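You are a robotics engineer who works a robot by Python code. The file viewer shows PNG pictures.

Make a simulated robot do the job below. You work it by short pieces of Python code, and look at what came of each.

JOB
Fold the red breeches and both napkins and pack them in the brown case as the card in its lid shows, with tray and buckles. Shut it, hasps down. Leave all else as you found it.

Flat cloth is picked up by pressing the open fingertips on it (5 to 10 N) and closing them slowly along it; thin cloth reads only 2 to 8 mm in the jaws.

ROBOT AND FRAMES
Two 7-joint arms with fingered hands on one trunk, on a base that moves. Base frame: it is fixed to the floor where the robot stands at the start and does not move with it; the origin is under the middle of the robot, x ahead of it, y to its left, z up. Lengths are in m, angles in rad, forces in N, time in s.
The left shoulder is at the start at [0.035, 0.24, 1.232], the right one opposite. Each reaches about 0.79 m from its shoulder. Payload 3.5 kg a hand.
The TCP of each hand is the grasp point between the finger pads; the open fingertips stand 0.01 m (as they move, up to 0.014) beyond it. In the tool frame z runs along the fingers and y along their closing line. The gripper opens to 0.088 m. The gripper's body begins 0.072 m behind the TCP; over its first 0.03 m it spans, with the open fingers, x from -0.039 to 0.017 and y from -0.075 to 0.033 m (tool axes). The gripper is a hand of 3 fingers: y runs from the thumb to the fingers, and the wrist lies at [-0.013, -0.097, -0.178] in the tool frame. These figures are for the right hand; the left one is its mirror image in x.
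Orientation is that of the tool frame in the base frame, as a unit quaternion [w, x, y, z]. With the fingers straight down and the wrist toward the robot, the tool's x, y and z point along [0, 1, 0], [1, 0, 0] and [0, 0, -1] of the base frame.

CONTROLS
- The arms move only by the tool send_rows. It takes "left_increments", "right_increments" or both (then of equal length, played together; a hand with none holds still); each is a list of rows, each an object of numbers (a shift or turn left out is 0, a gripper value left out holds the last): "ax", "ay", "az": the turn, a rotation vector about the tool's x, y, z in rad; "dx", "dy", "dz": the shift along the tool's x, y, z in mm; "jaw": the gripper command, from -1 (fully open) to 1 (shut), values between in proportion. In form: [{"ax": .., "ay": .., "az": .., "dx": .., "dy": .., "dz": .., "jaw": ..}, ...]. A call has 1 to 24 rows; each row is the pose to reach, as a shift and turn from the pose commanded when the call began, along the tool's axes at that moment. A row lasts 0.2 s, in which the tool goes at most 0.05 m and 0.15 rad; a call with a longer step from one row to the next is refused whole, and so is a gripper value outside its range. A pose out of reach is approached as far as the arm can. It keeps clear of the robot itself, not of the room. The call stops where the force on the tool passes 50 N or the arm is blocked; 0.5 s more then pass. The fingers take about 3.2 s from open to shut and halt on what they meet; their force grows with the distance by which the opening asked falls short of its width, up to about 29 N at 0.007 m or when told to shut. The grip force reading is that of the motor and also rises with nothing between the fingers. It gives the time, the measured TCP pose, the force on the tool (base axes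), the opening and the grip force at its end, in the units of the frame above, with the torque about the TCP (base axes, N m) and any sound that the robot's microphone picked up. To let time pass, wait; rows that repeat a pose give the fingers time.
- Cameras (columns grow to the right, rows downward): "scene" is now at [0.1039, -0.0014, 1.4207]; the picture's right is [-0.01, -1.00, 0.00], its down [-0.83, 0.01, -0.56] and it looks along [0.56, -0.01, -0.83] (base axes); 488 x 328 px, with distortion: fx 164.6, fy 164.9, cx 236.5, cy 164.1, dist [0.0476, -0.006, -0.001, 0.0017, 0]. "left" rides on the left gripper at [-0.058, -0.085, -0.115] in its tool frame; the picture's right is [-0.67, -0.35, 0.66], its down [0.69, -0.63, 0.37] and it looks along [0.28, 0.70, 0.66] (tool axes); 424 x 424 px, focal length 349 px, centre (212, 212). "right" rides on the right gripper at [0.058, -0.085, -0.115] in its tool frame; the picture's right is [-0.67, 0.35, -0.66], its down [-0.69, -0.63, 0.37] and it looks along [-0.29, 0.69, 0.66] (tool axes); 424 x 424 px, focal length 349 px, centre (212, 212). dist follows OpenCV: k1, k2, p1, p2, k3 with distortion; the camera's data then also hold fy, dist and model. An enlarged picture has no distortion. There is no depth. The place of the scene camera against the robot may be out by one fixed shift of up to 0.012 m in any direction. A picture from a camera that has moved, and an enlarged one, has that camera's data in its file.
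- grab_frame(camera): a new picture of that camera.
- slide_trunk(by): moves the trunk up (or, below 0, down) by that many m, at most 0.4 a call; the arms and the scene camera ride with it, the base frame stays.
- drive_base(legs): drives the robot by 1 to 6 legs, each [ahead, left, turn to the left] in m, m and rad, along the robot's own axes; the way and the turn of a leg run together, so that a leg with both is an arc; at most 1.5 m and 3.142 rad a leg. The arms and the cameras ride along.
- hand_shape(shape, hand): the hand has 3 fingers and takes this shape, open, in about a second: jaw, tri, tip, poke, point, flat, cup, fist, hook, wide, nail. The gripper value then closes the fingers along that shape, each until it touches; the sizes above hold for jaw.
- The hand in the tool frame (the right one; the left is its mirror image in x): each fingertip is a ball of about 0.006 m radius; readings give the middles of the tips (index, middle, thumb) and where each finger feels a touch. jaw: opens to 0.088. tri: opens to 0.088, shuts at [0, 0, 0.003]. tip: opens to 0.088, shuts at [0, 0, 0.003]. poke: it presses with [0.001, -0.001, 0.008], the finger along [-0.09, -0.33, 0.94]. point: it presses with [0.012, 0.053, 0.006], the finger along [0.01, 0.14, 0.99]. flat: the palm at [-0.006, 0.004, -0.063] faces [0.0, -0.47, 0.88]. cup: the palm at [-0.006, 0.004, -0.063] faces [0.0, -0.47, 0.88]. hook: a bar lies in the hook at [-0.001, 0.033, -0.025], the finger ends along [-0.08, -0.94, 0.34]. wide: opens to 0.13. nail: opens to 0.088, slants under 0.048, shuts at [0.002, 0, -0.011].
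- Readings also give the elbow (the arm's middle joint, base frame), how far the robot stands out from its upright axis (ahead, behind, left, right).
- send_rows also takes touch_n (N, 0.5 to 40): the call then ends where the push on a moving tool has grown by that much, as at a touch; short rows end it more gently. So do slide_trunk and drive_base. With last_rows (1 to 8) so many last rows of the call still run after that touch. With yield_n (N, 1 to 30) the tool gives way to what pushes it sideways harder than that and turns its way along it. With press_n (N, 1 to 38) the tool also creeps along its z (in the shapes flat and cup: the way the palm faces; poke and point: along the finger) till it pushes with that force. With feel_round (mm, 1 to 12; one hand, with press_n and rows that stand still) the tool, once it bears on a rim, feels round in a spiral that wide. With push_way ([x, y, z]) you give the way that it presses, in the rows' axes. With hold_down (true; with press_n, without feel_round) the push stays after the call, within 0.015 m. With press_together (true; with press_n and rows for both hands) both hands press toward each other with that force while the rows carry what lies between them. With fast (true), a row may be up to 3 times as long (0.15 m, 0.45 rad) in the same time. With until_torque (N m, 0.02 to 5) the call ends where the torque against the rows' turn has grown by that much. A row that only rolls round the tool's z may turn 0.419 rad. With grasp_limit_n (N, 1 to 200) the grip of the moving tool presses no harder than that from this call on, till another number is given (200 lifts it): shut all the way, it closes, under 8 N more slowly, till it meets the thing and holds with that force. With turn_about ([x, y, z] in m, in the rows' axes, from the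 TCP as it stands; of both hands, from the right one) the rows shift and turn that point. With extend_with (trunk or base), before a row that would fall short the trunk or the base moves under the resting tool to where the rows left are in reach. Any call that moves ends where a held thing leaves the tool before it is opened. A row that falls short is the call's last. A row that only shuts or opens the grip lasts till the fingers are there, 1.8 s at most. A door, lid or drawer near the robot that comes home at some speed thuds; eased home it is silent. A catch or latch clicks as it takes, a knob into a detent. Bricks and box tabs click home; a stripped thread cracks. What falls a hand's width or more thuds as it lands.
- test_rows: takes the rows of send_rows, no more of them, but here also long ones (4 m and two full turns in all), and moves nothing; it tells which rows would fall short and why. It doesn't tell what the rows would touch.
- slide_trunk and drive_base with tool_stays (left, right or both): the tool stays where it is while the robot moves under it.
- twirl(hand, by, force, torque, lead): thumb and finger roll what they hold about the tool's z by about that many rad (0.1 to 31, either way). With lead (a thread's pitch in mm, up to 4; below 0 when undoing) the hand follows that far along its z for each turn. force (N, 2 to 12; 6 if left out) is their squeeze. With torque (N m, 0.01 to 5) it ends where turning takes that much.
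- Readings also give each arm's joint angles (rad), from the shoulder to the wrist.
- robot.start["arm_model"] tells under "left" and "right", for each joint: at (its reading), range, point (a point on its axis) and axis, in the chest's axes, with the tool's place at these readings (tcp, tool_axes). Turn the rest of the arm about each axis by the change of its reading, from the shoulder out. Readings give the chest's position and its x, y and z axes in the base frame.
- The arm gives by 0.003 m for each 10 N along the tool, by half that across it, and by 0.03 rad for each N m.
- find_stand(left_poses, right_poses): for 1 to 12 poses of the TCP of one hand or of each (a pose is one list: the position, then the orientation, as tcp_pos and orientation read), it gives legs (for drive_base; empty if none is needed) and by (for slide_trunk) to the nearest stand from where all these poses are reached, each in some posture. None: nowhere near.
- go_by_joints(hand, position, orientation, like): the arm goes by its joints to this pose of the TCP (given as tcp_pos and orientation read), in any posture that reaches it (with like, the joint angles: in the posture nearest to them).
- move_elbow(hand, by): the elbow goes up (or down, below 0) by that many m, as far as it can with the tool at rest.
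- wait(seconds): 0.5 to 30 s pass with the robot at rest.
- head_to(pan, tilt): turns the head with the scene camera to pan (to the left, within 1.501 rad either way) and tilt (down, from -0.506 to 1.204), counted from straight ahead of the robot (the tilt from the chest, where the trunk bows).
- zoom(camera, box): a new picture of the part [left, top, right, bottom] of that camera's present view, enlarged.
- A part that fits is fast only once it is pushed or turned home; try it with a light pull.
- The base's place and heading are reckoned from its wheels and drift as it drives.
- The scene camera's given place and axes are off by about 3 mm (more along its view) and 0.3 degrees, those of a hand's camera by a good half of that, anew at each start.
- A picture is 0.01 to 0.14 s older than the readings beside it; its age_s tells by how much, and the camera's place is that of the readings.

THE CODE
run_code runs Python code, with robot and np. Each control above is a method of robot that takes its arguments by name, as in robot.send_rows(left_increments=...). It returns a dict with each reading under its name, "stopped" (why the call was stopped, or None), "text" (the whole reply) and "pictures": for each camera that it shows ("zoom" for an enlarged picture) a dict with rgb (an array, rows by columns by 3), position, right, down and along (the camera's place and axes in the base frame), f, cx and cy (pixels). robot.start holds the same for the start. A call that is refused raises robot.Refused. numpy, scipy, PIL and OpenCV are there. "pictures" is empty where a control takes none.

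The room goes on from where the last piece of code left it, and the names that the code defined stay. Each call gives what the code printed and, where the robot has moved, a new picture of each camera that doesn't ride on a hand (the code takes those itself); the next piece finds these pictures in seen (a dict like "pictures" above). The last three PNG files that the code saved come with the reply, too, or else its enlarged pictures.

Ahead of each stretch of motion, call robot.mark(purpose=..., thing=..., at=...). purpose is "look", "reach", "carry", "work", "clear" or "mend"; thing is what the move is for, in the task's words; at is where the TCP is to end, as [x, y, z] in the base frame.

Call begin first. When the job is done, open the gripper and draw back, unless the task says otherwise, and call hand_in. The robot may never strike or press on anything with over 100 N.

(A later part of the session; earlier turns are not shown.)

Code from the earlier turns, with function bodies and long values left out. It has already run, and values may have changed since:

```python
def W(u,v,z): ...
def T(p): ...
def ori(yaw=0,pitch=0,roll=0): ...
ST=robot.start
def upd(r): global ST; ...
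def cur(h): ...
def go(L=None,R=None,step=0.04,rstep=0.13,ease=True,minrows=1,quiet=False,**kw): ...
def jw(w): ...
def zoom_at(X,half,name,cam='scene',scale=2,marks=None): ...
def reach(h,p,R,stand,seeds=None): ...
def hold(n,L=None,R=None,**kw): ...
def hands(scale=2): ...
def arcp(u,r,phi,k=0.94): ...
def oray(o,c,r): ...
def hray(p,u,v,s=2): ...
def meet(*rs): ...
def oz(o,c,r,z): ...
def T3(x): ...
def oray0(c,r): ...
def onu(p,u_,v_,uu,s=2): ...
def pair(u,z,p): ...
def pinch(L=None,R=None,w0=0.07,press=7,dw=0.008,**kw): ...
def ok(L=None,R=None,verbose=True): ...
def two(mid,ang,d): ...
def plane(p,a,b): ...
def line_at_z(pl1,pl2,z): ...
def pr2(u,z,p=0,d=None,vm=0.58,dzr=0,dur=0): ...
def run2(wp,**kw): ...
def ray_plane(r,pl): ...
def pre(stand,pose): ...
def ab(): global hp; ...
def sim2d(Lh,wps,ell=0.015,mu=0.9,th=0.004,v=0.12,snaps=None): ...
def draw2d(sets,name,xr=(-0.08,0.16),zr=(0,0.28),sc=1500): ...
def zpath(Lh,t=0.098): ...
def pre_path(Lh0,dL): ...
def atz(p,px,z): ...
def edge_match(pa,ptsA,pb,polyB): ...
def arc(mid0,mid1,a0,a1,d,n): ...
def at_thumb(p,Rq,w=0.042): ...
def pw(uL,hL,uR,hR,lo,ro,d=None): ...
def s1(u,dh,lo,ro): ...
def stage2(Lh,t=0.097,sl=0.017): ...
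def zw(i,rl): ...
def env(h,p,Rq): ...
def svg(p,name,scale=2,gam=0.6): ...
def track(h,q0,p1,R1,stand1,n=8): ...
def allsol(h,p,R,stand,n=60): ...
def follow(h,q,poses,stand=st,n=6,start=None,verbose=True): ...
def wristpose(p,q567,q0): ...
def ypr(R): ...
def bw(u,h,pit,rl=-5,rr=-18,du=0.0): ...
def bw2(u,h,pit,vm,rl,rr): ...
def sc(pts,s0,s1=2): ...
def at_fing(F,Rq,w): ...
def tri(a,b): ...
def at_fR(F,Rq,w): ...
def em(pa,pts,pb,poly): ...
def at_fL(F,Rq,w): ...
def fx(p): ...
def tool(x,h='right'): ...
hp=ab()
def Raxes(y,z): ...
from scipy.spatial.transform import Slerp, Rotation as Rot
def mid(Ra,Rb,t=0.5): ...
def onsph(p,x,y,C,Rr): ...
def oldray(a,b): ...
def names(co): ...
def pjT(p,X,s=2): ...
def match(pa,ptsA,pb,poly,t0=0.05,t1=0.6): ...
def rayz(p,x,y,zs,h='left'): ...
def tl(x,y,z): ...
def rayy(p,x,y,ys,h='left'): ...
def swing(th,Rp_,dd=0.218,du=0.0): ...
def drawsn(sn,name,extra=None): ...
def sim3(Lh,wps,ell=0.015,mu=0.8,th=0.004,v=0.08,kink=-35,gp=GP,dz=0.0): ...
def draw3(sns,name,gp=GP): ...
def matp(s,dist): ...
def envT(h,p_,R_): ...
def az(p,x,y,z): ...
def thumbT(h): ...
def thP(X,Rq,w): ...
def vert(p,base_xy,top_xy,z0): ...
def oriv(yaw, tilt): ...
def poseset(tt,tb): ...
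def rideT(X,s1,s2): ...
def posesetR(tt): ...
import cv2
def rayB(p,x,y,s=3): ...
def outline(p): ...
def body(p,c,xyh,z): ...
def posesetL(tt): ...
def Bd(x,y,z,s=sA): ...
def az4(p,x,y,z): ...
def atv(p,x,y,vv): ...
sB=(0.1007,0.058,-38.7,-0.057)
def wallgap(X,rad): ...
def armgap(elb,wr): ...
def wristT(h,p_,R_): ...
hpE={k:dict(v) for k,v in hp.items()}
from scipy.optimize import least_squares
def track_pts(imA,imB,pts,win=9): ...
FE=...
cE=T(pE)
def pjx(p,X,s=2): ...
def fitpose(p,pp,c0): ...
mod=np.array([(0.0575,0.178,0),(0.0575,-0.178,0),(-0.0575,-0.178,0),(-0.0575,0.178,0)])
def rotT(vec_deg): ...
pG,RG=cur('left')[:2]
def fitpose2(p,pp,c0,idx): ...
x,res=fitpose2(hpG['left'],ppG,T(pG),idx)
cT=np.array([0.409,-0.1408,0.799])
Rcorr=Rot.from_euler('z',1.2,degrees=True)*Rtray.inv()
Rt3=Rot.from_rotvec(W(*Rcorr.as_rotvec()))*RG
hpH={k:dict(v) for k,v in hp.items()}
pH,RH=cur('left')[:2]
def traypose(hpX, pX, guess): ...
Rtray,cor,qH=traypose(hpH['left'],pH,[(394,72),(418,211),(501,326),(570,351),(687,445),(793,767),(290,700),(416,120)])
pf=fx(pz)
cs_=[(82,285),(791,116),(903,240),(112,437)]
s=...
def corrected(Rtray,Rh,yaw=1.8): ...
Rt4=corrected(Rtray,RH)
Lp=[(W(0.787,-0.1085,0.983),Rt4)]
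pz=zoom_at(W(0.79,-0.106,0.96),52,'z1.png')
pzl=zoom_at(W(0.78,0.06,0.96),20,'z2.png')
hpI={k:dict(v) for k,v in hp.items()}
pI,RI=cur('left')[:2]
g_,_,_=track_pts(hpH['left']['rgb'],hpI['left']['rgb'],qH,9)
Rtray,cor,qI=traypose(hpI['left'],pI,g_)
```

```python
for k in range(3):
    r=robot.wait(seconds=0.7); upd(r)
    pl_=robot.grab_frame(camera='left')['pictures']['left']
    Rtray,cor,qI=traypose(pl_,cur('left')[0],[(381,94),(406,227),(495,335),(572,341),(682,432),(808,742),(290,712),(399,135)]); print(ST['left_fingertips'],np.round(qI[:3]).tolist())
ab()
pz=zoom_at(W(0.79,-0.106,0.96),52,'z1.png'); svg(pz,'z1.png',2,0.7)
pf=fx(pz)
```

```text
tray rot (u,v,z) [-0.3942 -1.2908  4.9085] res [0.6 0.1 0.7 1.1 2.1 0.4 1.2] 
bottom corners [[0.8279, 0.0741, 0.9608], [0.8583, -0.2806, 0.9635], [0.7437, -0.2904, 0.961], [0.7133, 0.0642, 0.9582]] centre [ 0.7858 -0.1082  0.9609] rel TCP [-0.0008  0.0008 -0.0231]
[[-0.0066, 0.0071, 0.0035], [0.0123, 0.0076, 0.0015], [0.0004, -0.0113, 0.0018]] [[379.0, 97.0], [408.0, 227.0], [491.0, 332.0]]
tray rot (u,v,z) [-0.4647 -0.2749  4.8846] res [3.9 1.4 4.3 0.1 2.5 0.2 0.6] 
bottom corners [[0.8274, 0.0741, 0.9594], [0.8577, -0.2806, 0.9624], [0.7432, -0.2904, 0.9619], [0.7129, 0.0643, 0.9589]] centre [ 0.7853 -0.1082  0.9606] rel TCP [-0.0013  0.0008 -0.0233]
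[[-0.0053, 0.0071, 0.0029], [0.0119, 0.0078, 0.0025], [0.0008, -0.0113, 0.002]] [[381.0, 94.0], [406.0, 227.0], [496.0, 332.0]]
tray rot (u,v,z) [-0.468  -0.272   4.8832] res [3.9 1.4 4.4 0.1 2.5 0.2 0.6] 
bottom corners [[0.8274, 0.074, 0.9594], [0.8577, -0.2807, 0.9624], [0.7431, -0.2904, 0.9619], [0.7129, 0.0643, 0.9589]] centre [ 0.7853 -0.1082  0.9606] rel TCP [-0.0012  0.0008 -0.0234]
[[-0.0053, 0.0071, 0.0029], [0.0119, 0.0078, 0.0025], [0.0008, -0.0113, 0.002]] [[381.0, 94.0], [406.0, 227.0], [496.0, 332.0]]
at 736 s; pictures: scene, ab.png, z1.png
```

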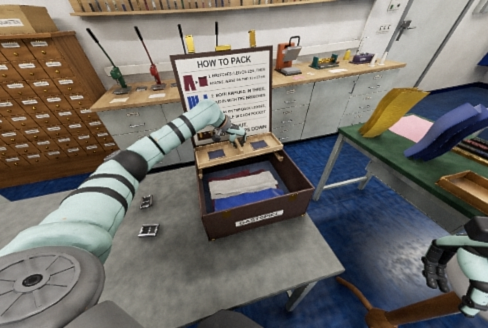

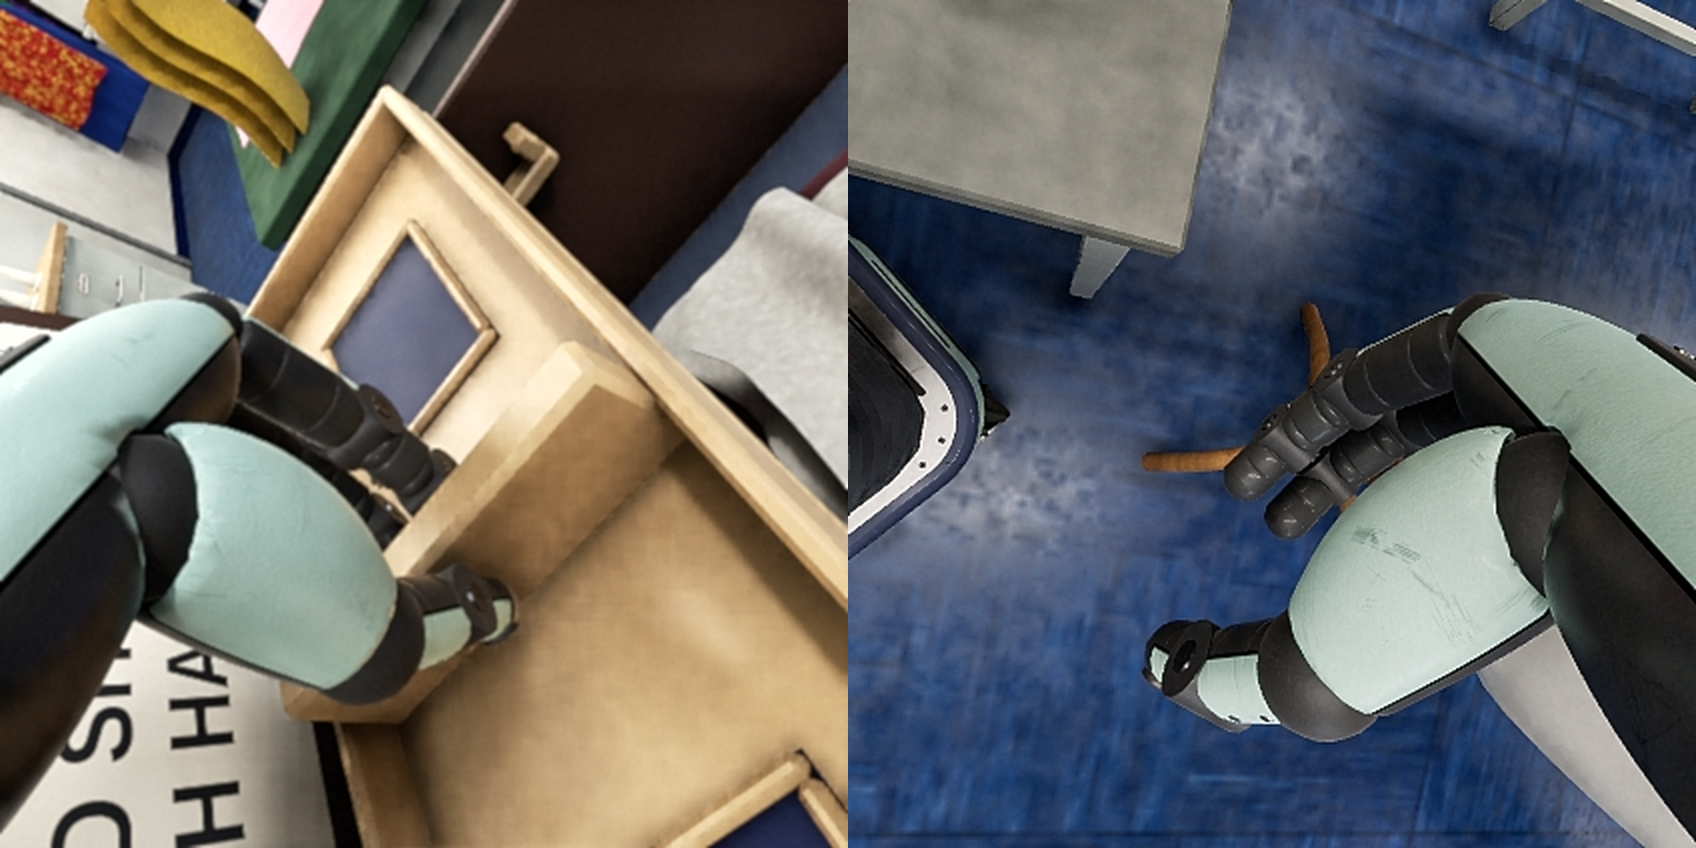

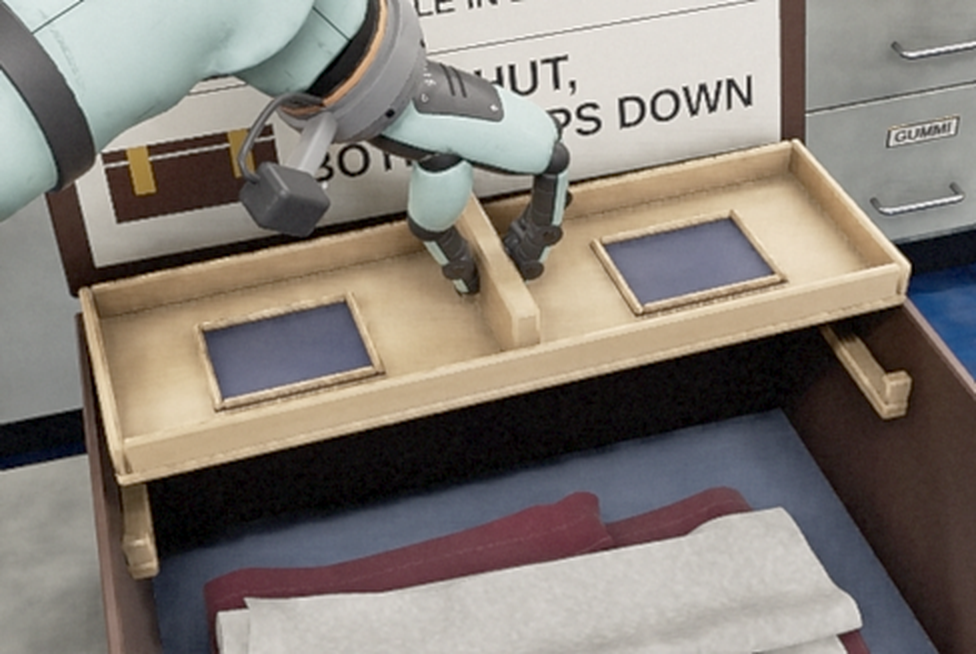

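```python
hpI={k:dict(v) for k,v in hp.items()}; pI,RI=cur('left')[:2]
Rtray,cor,qI=traypose(hpI['left'],pI,[(387,90),(412,223),(496,333),(572,346),(683,437),(799,752),(286,708),(407,136)]); print(np.round(qI).tolist())
cs_=[(80,289),(796,139),(910,265),(110,445)]
s=least_squares(lambda x:np.concatenate([pjx(pf,x[:3]+Rot.from_rotvec(x[3:]).apply(m))-q for m,q in zip(mod,cs_)]),np.r_[T(pI),0,0,0]); print(s.x[:3],s.x[:3]-T(pI),np.degrees(s.x[3:]),np.round(s.fun,1))
for q in cs_: print(az4(pf,*q,0.9805))
print('ledge fronts',az4(pf,159,573,0.902),az4(pf,884,416,0.902),'left rim inner',az4(pf,88,440,0.955),az4(pf,118,650,0.955),'right rim inner',az4(pf,907,305,0.955),az4(pf,975,400,0.955))
print('lug',az4(hpI['left'],534,164,0.912),az4(hpI['left'],549,153,0.912),'rim',az4(hpI['left'],437,119,0.955),az4(hpI['left'],513,0,0.955))
```

```text
tray rot (u,v,z) [-0.0261 -1.3746  3.6092] res [1.2 0.3 0.4 0.1 2.9 0.6 1.7] 
bottom corners [[0.8324, 0.0734, 0.962], [0.8548, -0.2819, 0.9625], [0.7401, -0.2891, 0.9597], [0.7177, 0.0662, 0.9593]] centre [ 0.7863 -0.1079  0.9609] rel TCP [-0.0002  0.0011 -0.0231]
[[388.0, 90.0], [414.0, 223.0], [496.0, 332.0], [577.0, 347.0], [684.0, 443.0], [801.0, 755.0], [286.0, 708.0], [409.0, 133.0]]
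[ 0.797  -0.1117  0.9782] [ 0.0105 -0.0027 -0.0058] [-0.0227 -0.2642  3.9746] [ 0.1 -0.8  0.2  0.8 -0.2 -0.8 -0.1  0.8]
[0.8386 0.0698 0.9805]
[ 0.8649 -0.284   0.9805]
[ 0.7486 -0.2912  0.9805]
[0.7249 0.0617 0.9805]
ledge fronts [0.7283 0.0563 0.902 ] [ 0.7393 -0.2852  0.902 ] left rim inner [0.7621 0.0744 0.955 ] [0.6379 0.068  0.955 ] right rim inner [ 0.7526 -0.2953  0.955 ] [ 0.6825 -0.2939  0.955 ]
lug [ 0.7339 -0.2836  0.912 ] [ 0.7267 -0.2798  0.912 ] rim [ 0.7422 -0.2925  0.955 ] [ 0.6941 -0.2948  0.955 ]
at 736 s; pictures: none, as the robot has not moved
```

```python
Rt5=rotT((0,0.8,-1.9))*RI; print(np.round(ypr(Rt5),1))
Lp=[(W(0.7885,-0.1095,0.982),Rt5),(W(0.790,-0.1095,0.970),Rt5),(W(0.7915,-0.1095,0.956),Rt5)]
robot.mark(purpose='carry',thing='tray',at=[float(x_) for x_ in W(0.7935,-0.1095,0.935)])
r=go(L=Lp,step=0.004,rstep=0.008,touch_n=6)
r=robot.wait(seconds=1.0); upd(r)
ab()
pz=zoom_at(W(0.79,-0.106,0.96),52,'z1.png'); svg(pz,'z1.png',2,0.7)
a1=robot.zoom(camera='left',box=[90,0,290,200])['pictures']['zoom']; svg(a1,'z2.png',2,0.6)
```

```text
[-86.7   1.7   8.6]
t 738.9 stopped: None
  left T [ 0.7916 -0.1095  0.9551] ypr [-86.4   1.5   8.7] F [-1.8, -1.1, -1.9] w 0.0045 g 29.3 elb [0.59 0.22 1.1 ] q [ 1.04  0.93 -0.62  1.18  1.77 -1.26 -0.27]
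  right T [ 0.2286 -0.3091  1.0398] ypr [-32.2 -38.   -0.1] F [1.0, 0.1, 0.3] w 0.0342 g 0.1 elb [-0.01 -0.45  1.28] q [ 1.74  1.41 -1.45  2.28  2.35 -1.7   1.61]
  base [0.1007 0.058 ] -38.7 chest [0.1064 0.0541 1.1762] bow 0.113 trunk [-0.252, 0.202] out [0.68, 0.25, 0.5, 0.54]
  > left_touch: [[-0.0036, 0.0039, 0.0029], [0.0077, 0.0041, 0.003], [0.0012, -0.0083, 0.0023]]
  > left joints allow a turn about the tool's z of: [0.698, -2.793]
  > stops so far: 2, the hardest at 87 N
at 740 s; pictures: scene, ab.png, z1.png, z2.png
```

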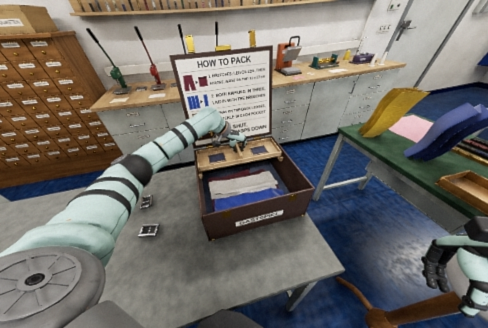

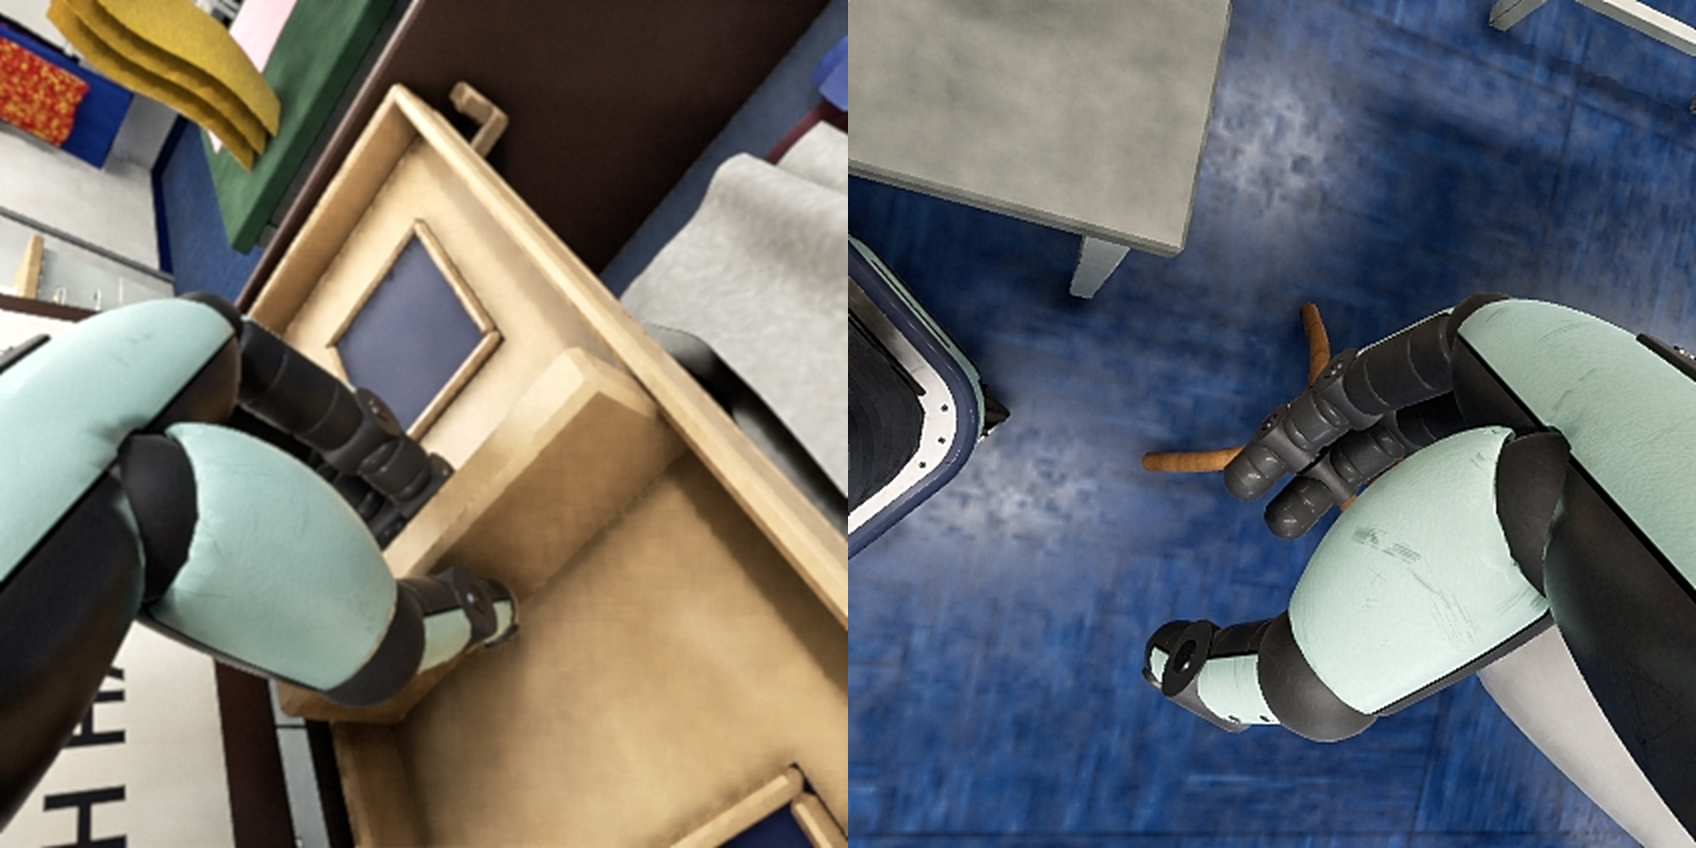

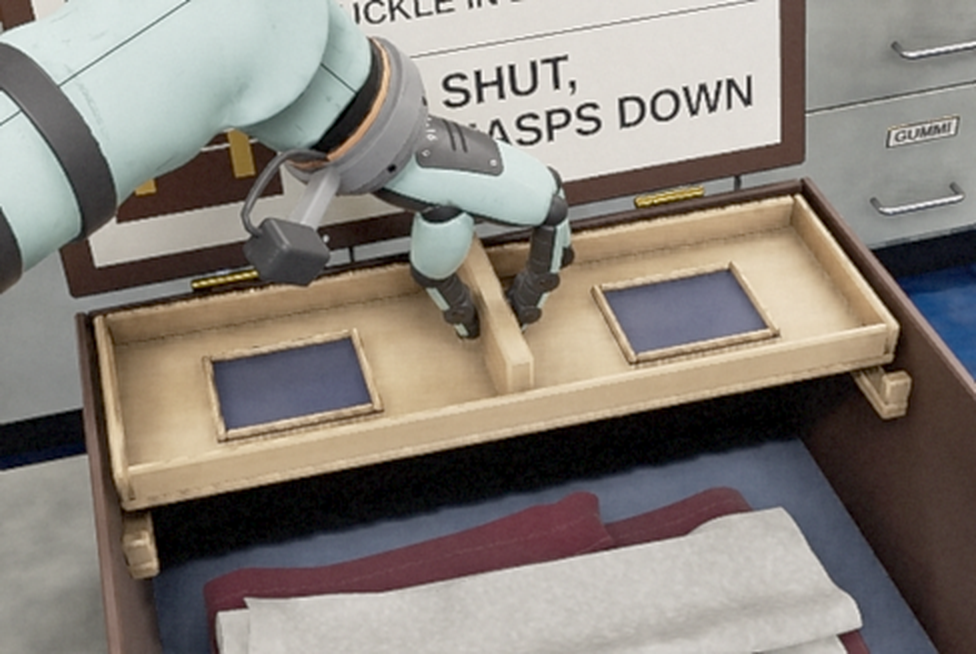

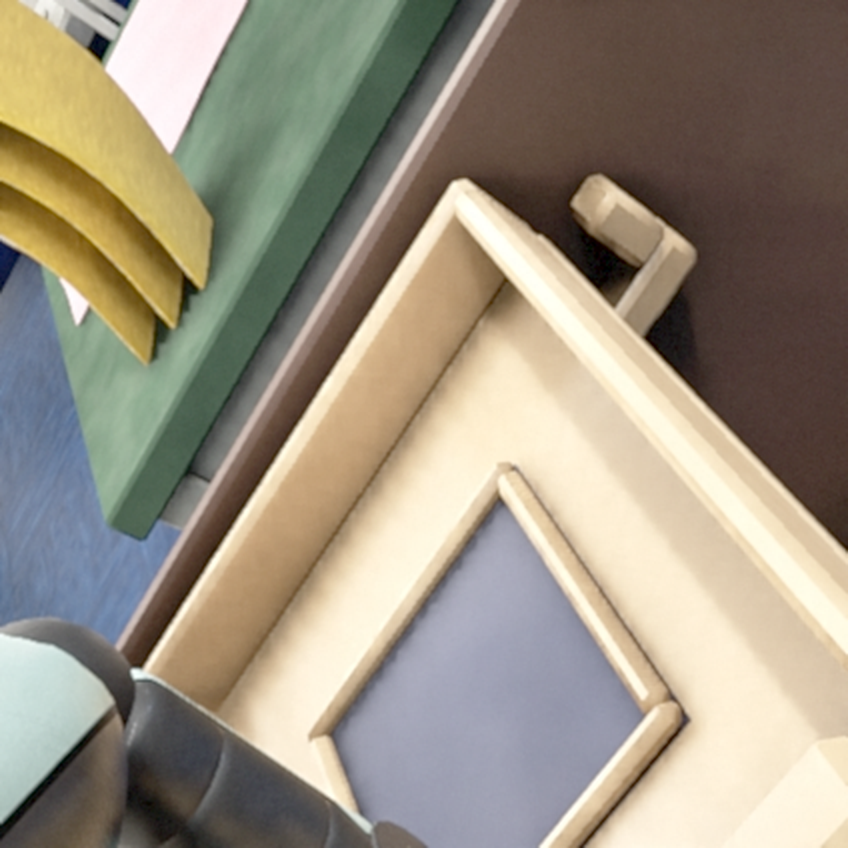

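```python
pf=fx(pz); pI=cur('left')[0]
Rtray,cor,qI=traypose(hp['left'],pI,[(397,87),(419,222),(501,335),(575,351),(689,448),(794,767),(283,708),(418,132)])
print('NR bottom',az4(a1,541,235,cor[2,2]),'lug back top',az4(a1,571,204,0.927),az4(a1,582,226,0.927),'lug back foot',az4(a1,640,266,0.912))
print('scene: near bottom corners',az4(pf,126,510,0.932),az4(pf,890,360,0.932),'lug top back',az4(pf,124,540,0.927),az4(pf,147,536,0.927),az4(pf,884,374,0.927),az4(pf,905,371,0.927))
print('far top',az4(pf,93,317,0.952),az4(pf,800,194,0.952),'case back inner',az4(pf,90,316,0.955),az4(pf,803,184,0.955))
```

```text
tray rot (u,v,z) [ 0.8459 -1.1625  1.0104] res [0.6 0.8 0.6 0.3 2.7 0.9 2.2] 
bottom corners [[0.8462, 0.0715, 0.9363], [0.8526, -0.2844, 0.9311], [0.7376, -0.2864, 0.9288], [0.7313, 0.0695, 0.934]] centre [ 0.7919 -0.1074  0.9325] rel TCP [ 0.0002  0.0021 -0.0227]
NR bottom [ 0.74   -0.2916  0.9288] lug back top [ 0.7327 -0.292   0.927 ] [ 0.7339 -0.2837  0.927 ] lug back foot [ 0.7337 -0.2851  0.912 ]
scene: near bottom corners [0.7393 0.064  0.932 ] [ 0.7438 -0.2862  0.932 ] lug top back [0.7264 0.0665 0.927 ] [0.7262 0.0568 0.927 ] [ 0.7406 -0.2825  0.927 ] [ 0.74   -0.2926  0.927 ]
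far top [0.8565 0.0692 0.952 ] [ 0.8587 -0.2864  0.952 ] case back inner [0.8533 0.0701 0.955 ] [ 0.8627 -0.2893  0.955 ]
at 740 s; pictures: none, as the robot has not moved
```

```python
Rt6=rotT((-0.6,0.5,0.5))*cur('left')[1]
robot.mark(purpose='carry',thing='tray',at=[float(x_) for x_ in W(0.7915,-0.110,0.934)])
r=go(L=[(W(0.7912,-0.110,0.944),Rt6),(W(0.7912,-0.110,0.9325),Rt6)],step=0.003,rstep=0.008,touch_n=5)
ab()
pz=zoom_at(W(0.79,-0.106,0.94),52,'z1.png'); svg(pz,'z1.png',2,0.7)
```

```text
t 742.3 stopped: stopped in row 9 (left hand): the force on the tool changed by as much as was asked; the commanded pose now lies on the row's line, as far along as the tool got
  left T [ 0.7905 -0.1109  0.9374] ypr [-86.    2.3   7.9] F [-1.5, -0.9, -0.6] w 0.0045 g 29.2 elb [0.59 0.21 1.09] q [ 1.01  0.91 -0.62  1.16  1.76 -1.23 -0.3 ]
  right T [ 0.2285 -0.309   1.0398] ypr [-32.2 -38.   -0.1] F [1.0, -0.3, 1.4] w 0.0342 g 0.1 elb [-0.01 -0.45  1.28] q [ 1.74  1.41 -1.45  2.28  2.35 -1.7   1.61]
  base [0.1007 0.0581] -38.7 chest [0.1061 0.0542 1.1762] bow 0.112 trunk [-0.252, 0.202] out [0.68, 0.25, 0.5, 0.54]
  > left_touch: [[-0.0046, 0.0045, 0.0033], [0.0098, 0.0046, 0.0022], [-0.0004, -0.0079, 0.0013]]
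  > left joints allow a turn about the tool's z of: [0.698, -2.793]
  > stops so far: 2, the hardest at 87 N
  > stopped in row 9 (left hand): the force on the tool changed by as much as was asked; the commanded pose now lies on the row's line, as far along as the tool got
at 742 s; pictures: scene, ab.png, z1.png
```

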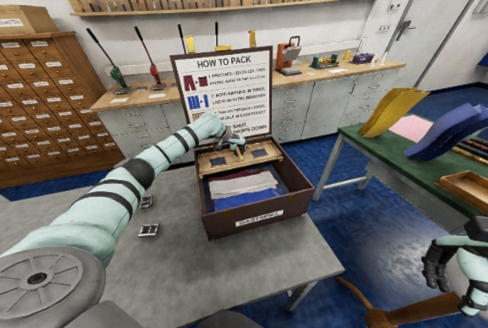

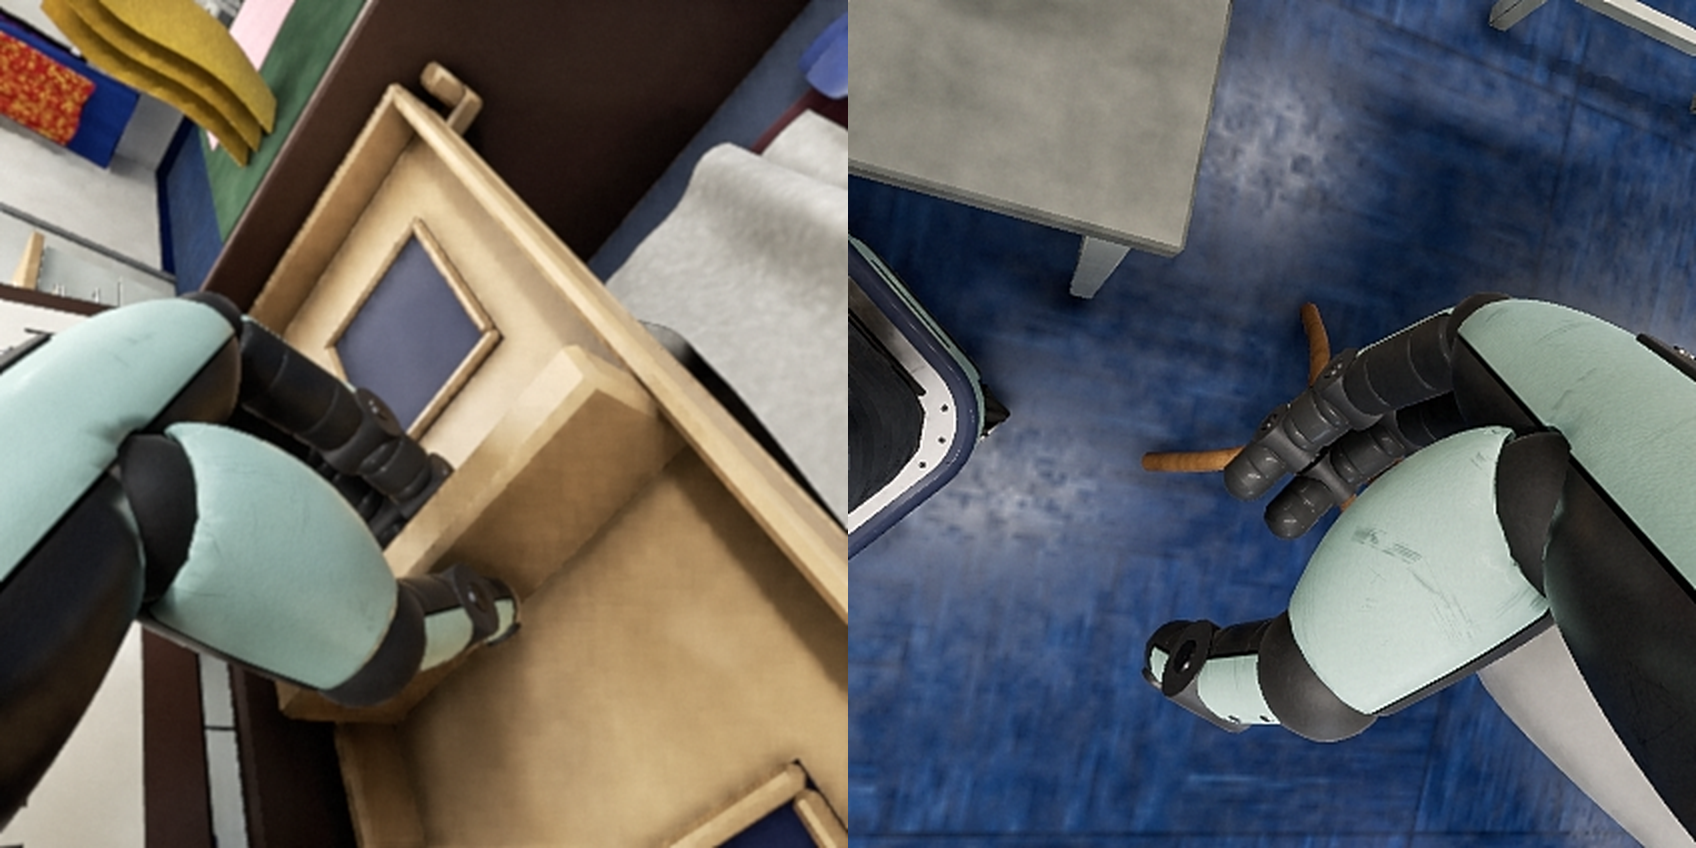

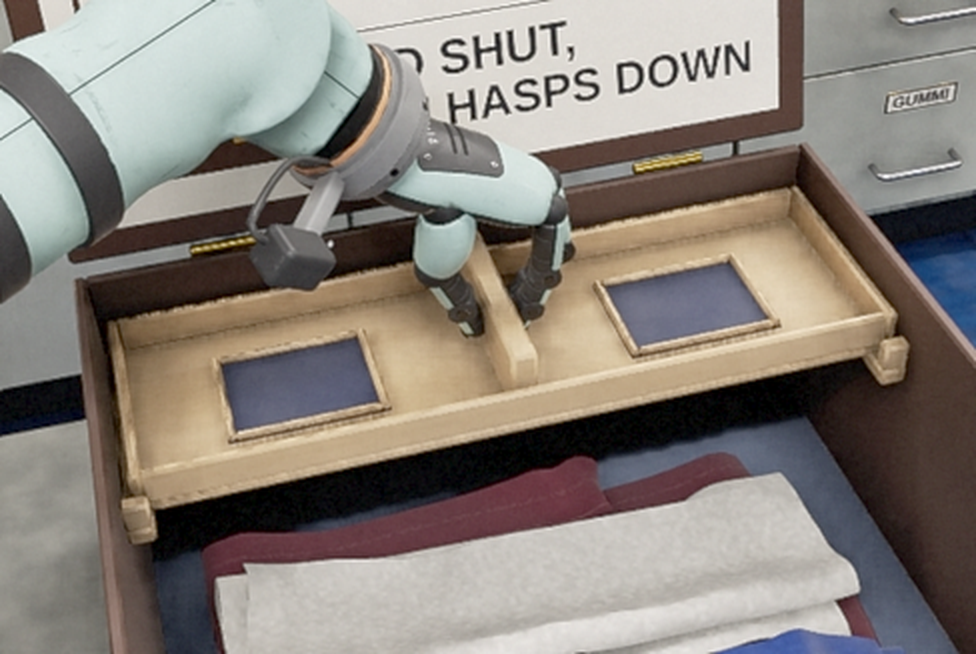

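```python
pzl=zoom_at(W(0.76,0.06,0.925),14,'z1.png'); svg(pzl,'z1.png',2,0.55)
pzr=zoom_at(W(0.77,-0.28,0.925),14,'z2.png'); svg(pzr,'z2.png',2,0.55)
a1=robot.zoom(camera='left',box=[170,10,270,110])['pictures']['zoom']; svg(a1,'z3.png',2,0.5)
Rtray,cor,qI=traypose(hp['left'],cur('left')[0],[(395,87),(417,222),(500,335),(575,349),(688,446),(798,763),(283,708),(416,132)])
```

```text
tray rot (u,v,z) [-0.0522 -0.1065  1.5496] res [1.  0.3 0.8 0.1 2.6 0.9 2.5] 
bottom corners [[0.8428, 0.0702, 0.9147], [0.8524, -0.2857, 0.9151], [0.7375, -0.2888, 0.9148], [0.7279, 0.0671, 0.9145]] centre [ 0.7902 -0.1093  0.9148] rel TCP [-0.0003  0.0016 -0.0226]
at 742 s; pictures: z1.png, z2.png, z3.png
```

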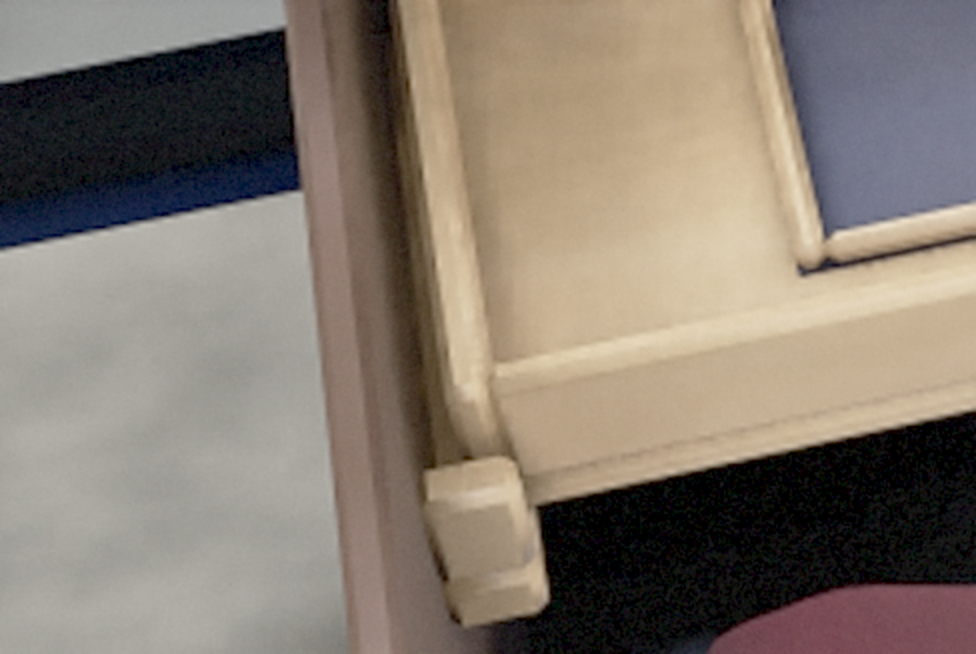

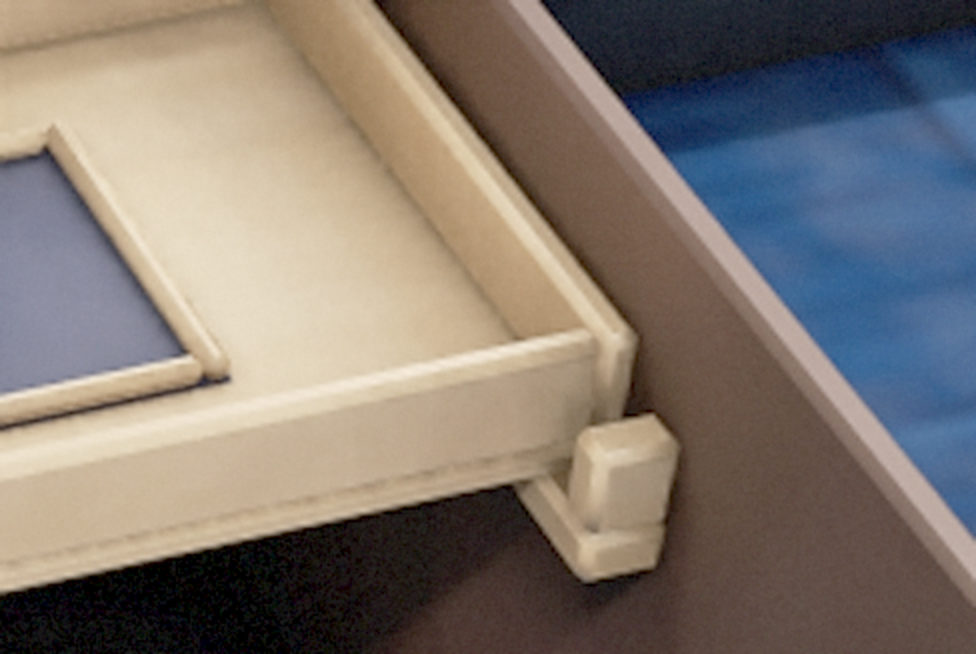

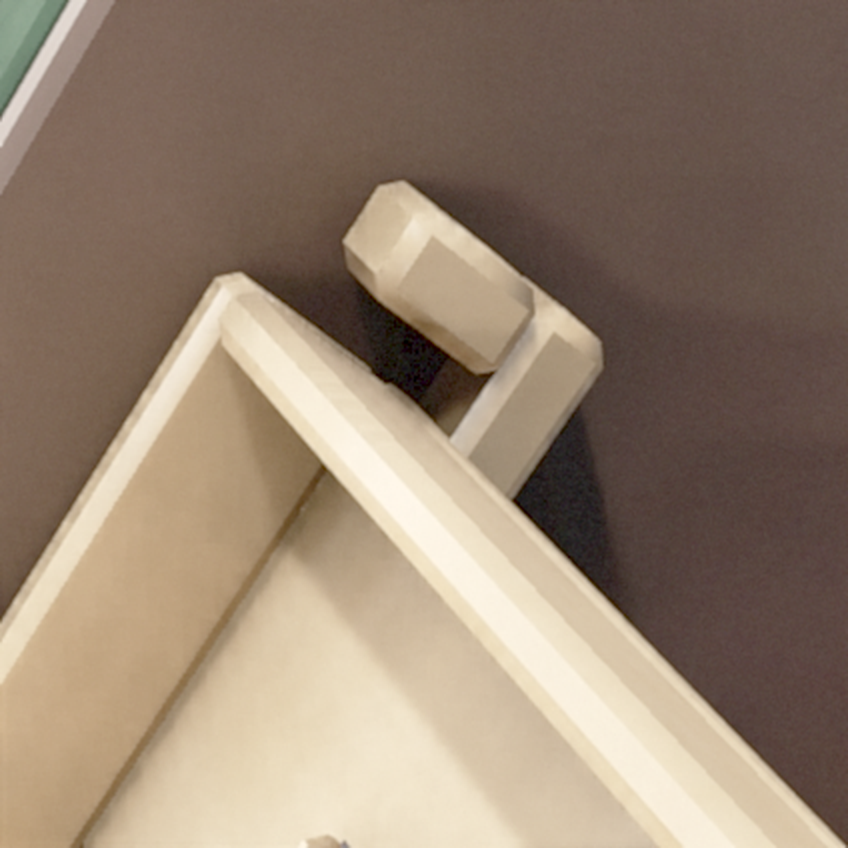

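```python
pT,RT_=cur('left')[:2]; j78=jw(0.078); j28=jw(0.028)
RB1=ori(-100.5,0,0)
Lp=[(W(0.788,-0.11,0.985),RT_,j28),(W(0.765,-0.02,1.02),ori(-90,0,5),jw(0.045)),(W(0.68,0.17,1.0),ori(-96,0,2),jw(0.065)),(W(0.615,0.272,0.92),RB1,j78),(W(0.608,0.281,0.865),RB1,j78)]
print(ok(L=[l[:2] for l in Lp]))
qL=np.array(ST['left_joint angles'])
follow('left',qL,[l[:2] for l in Lp]+[(W(0.608,0.281,0.811),RB1)],stand=sB)
print(ok(L=[(W(0.75,-0.1,1.02),ori(-40,0,0)),(W(0.7928,-0.2048,0.99),ori(1.5,0,0)),(W(0.7928,-0.2048,0.932),ori(1.5,0,0))]))
```

```text
True
[ 0.788 -0.11   0.985] [ 1.09  0.96 -0.61  1.19  1.82 -1.32 -0.23] err 0.0001 elb [0.59 0.21 1.11]
[ 0.765 -0.02   1.02 ] [ 0.95  1.21 -0.52  1.41  2.08 -1.46 -0.21] err 0.0000 elb [0.58 0.29 1.14]
[0.68 0.17 1.  ] [-0.35  1.69  0.36  1.75  2.57 -1.23 -0.73] err 0.0002 elb [0.48 0.45 1.21]
[0.615 0.272 0.92 ] [-0.67  1.31  0.59  1.83  2.47 -1.45 -0.89] err 0.0000 elb [0.4  0.5  1.14]
[0.608 0.281 0.865] [-0.6   1.23  0.44  1.78  2.36 -1.4  -0.99] err 0.0003 elb [0.39 0.5  1.11]
[0.608 0.281 0.811] [-0.48  1.15  0.28  1.69  2.27 -1.36 -1.08] err 0.0003 elb [0.39 0.49 1.07]
True
at 742 s; pictures: scene
```

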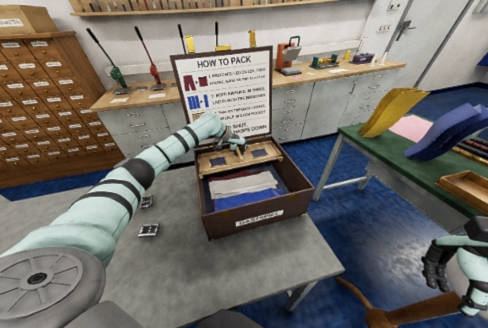

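```python
robot.mark(purpose='clear',thing='tray',at=[float(x_) for x_ in Lp[0][0]])
r=hold(1,L=j28) 
r=go(L=Lp[:1],step=0.02,quiet=True)
hpJ={'left':robot.grab_frame(camera='left')['pictures']['left']}
robot.mark(purpose='reach',thing='buckle',at=[float(x_) for x_ in W(0.608,0.281,0.811)])
r=go(L=Lp[1:],step=0.04)
ab(); svg(hpJ['left'],'z2.png',2,0.8)
pz=zoom_at(W(0.79,-0.106,0.94),52,'z1.png'); svg(pz,'z1.png',2,0.7)
```

```text
t 743.6 stopped: None
  left T [ 0.7906 -0.1109  0.9373] ypr [-85.9   2.3   7.9] F [-1.5, -1.2, -1.1] w 0.0272 g 0.1 elb [0.59 0.21 1.09] q [ 1.01  0.91 -0.62  1.16  1.76 -1.23 -0.3 ]
  right T [ 0.2284 -0.3091  1.0398] ypr [-32.2 -38.   -0.1] F [1.0, -0.3, 1.4] w 0.0342 g 0.1 elb [-0.01 -0.45  1.28] q [ 1.74  1.41 -1.45  2.28  2.35 -1.7   1.61]
  base [0.1007 0.058 ] -38.7 chest [0.1061 0.0541 1.1762] bow 0.113 trunk [-0.252, 0.202] out [0.69, 0.25, 0.5, 0.54]
  > left_mean force: [-1.4, -1.09, -0.63]
  > right_mean force: [1.03, -0.32, 1.4]
  > left joints allow a turn about the tool's z of: [0.698, -2.793]
  > stops so far: 2, the hardest at 87 N
t 748.1 stopped: None
  left T [0.6098 0.2828 0.8644] ypr [-100.5   -0.1   -0. ] F [-0.9, 0.0, -1.1] w 0.0771 g 0.0 elb [0.38 0.49 1.09] q [-0.54  1.15  0.46  1.78  2.32 -1.5  -0.93]
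  right T [ 0.2289 -0.3085  1.04  ] ypr [-32.2 -38.   -0.1] F [1.1, -0.8, -0.4] w 0.0342 g 0.0 elb [-0.01 -0.45  1.28] q [ 1.74  1.41 -1.45  2.27  2.34 -1.7   1.6 ]
  base [0.1007 0.0581] -38.7 chest [0.1049 0.0561 1.1773] bow 0.11 trunk [-0.252, 0.202] out [0.42, 0.25, 0.63, 0.54]
  > left joints allow a turn about the tool's z of: [3.316, -5.061]
  > stops so far: 2, the hardest at 87 N
at 749 s; pictures: scene, ab.png, z2.png, z1.png
```

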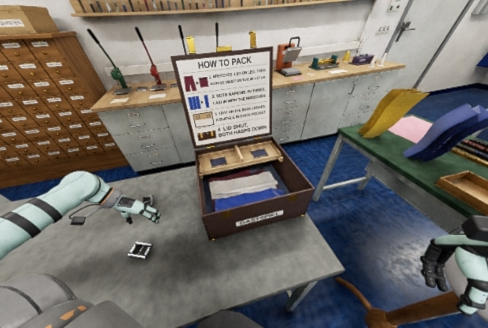

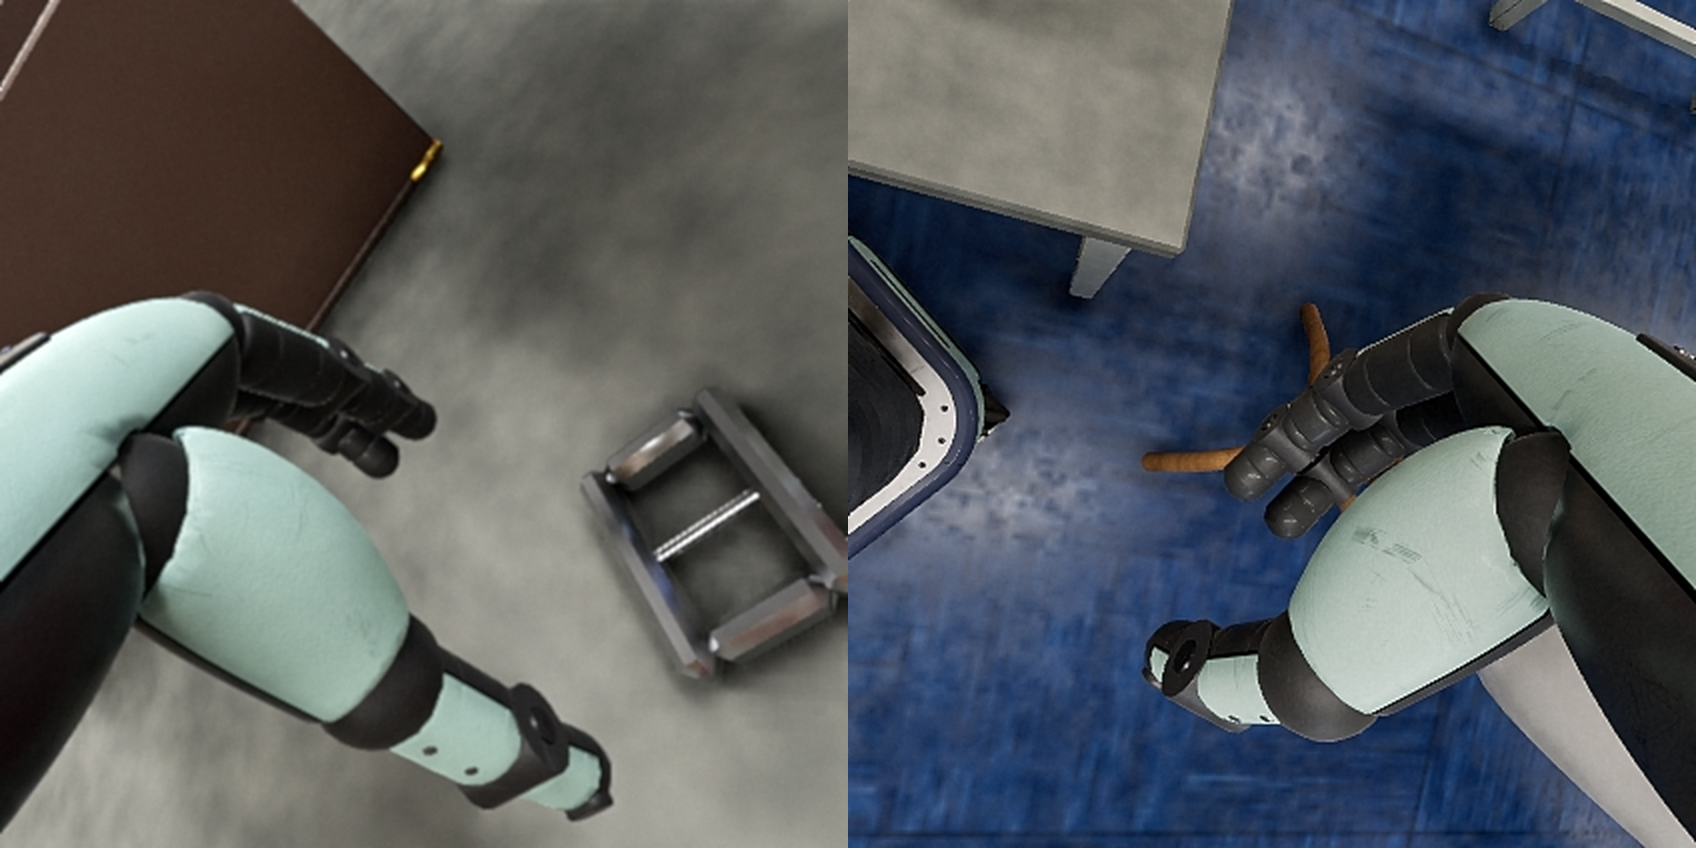

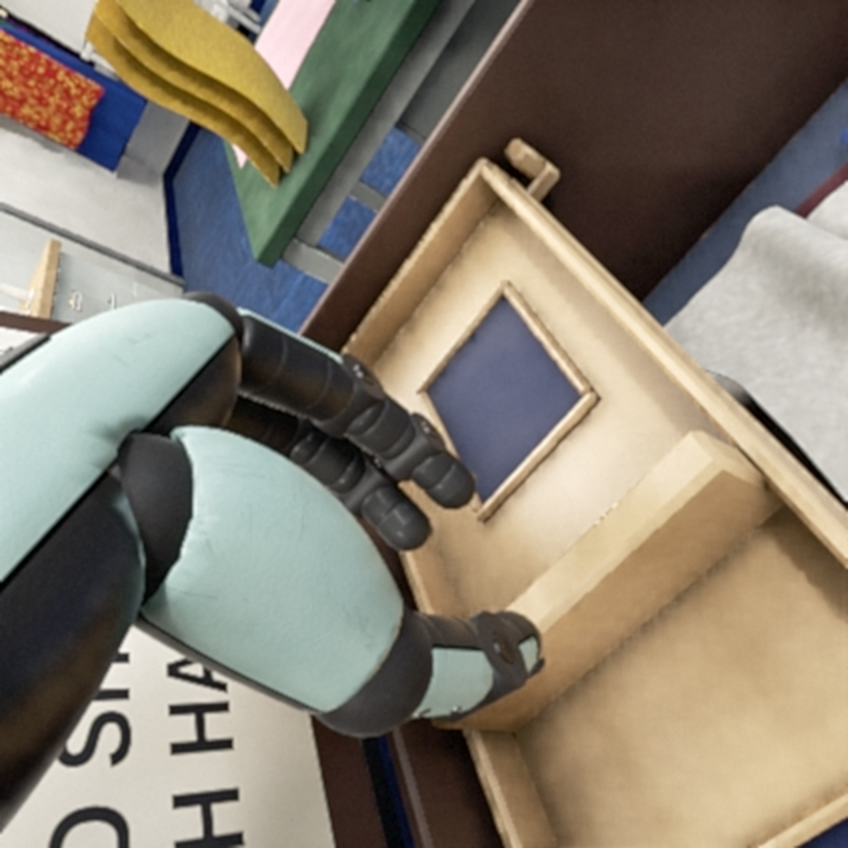

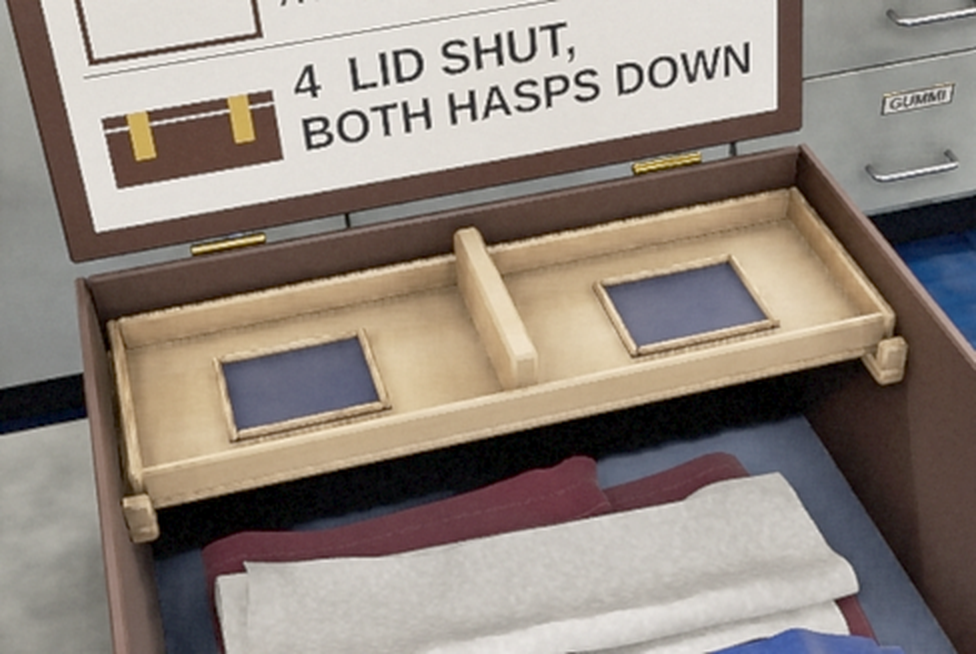

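```python
print(ST['text'][-600:])
b2=robot.zoom(camera='scene',box=[95,180,195,275])['pictures']['zoom']; svg(b2,'z1.png',2,0.8)
a1=robot.zoom(camera='left',box=[264,185,424,345])['pictures']['zoom']; svg(a1,'z2.png',2,0.8)
print('left cam',[az4(hp['left'],*xy,0.811).round(4) for xy in [(583,480),(703,391),(848,570),(690,672)]])
```

```text
ight_fingertips: [[0.0042, 0.0229, 0.0028], [-0.0093, 0.0232, 0.003], [-0.0001, -0.0238, 0.0014]]
right_joint angles: [1.737, 1.407, -1.45, 2.267, 2.344, -1.702, 1.604]
right_elbow: [-0.083, -0.446, 1.281]
left joints allow a turn about the tool's z of: [3.316, -5.061]
trunk travel left (down, up): [-0.252, 0.202]
robot x, y, heading: [0.1087, 0.0412, -0.837]
stands out: [0.42, 0.25, 0.63, 0.54]
chest position: [0.1125, 0.0386, 1.1773]
chest axes: [[0.6677, -0.7363, -0.1096], [0.7407, 0.6718, -0.0009], [0.0743, -0.0806, 0.994]]
head pan, tilt: [0.45, 0.618]
stops so far: 2, the hardest at 87 N
left cam [array([0.5855, 0.2576, 0.811 ]), array([0.5464, 0.2695, 0.811 ]), array([0.5627, 0.3245, 0.811 ]), array([0.6028, 0.3143, 0.811 ])]
at 749 s; pictures: z1.png, z2.png
```

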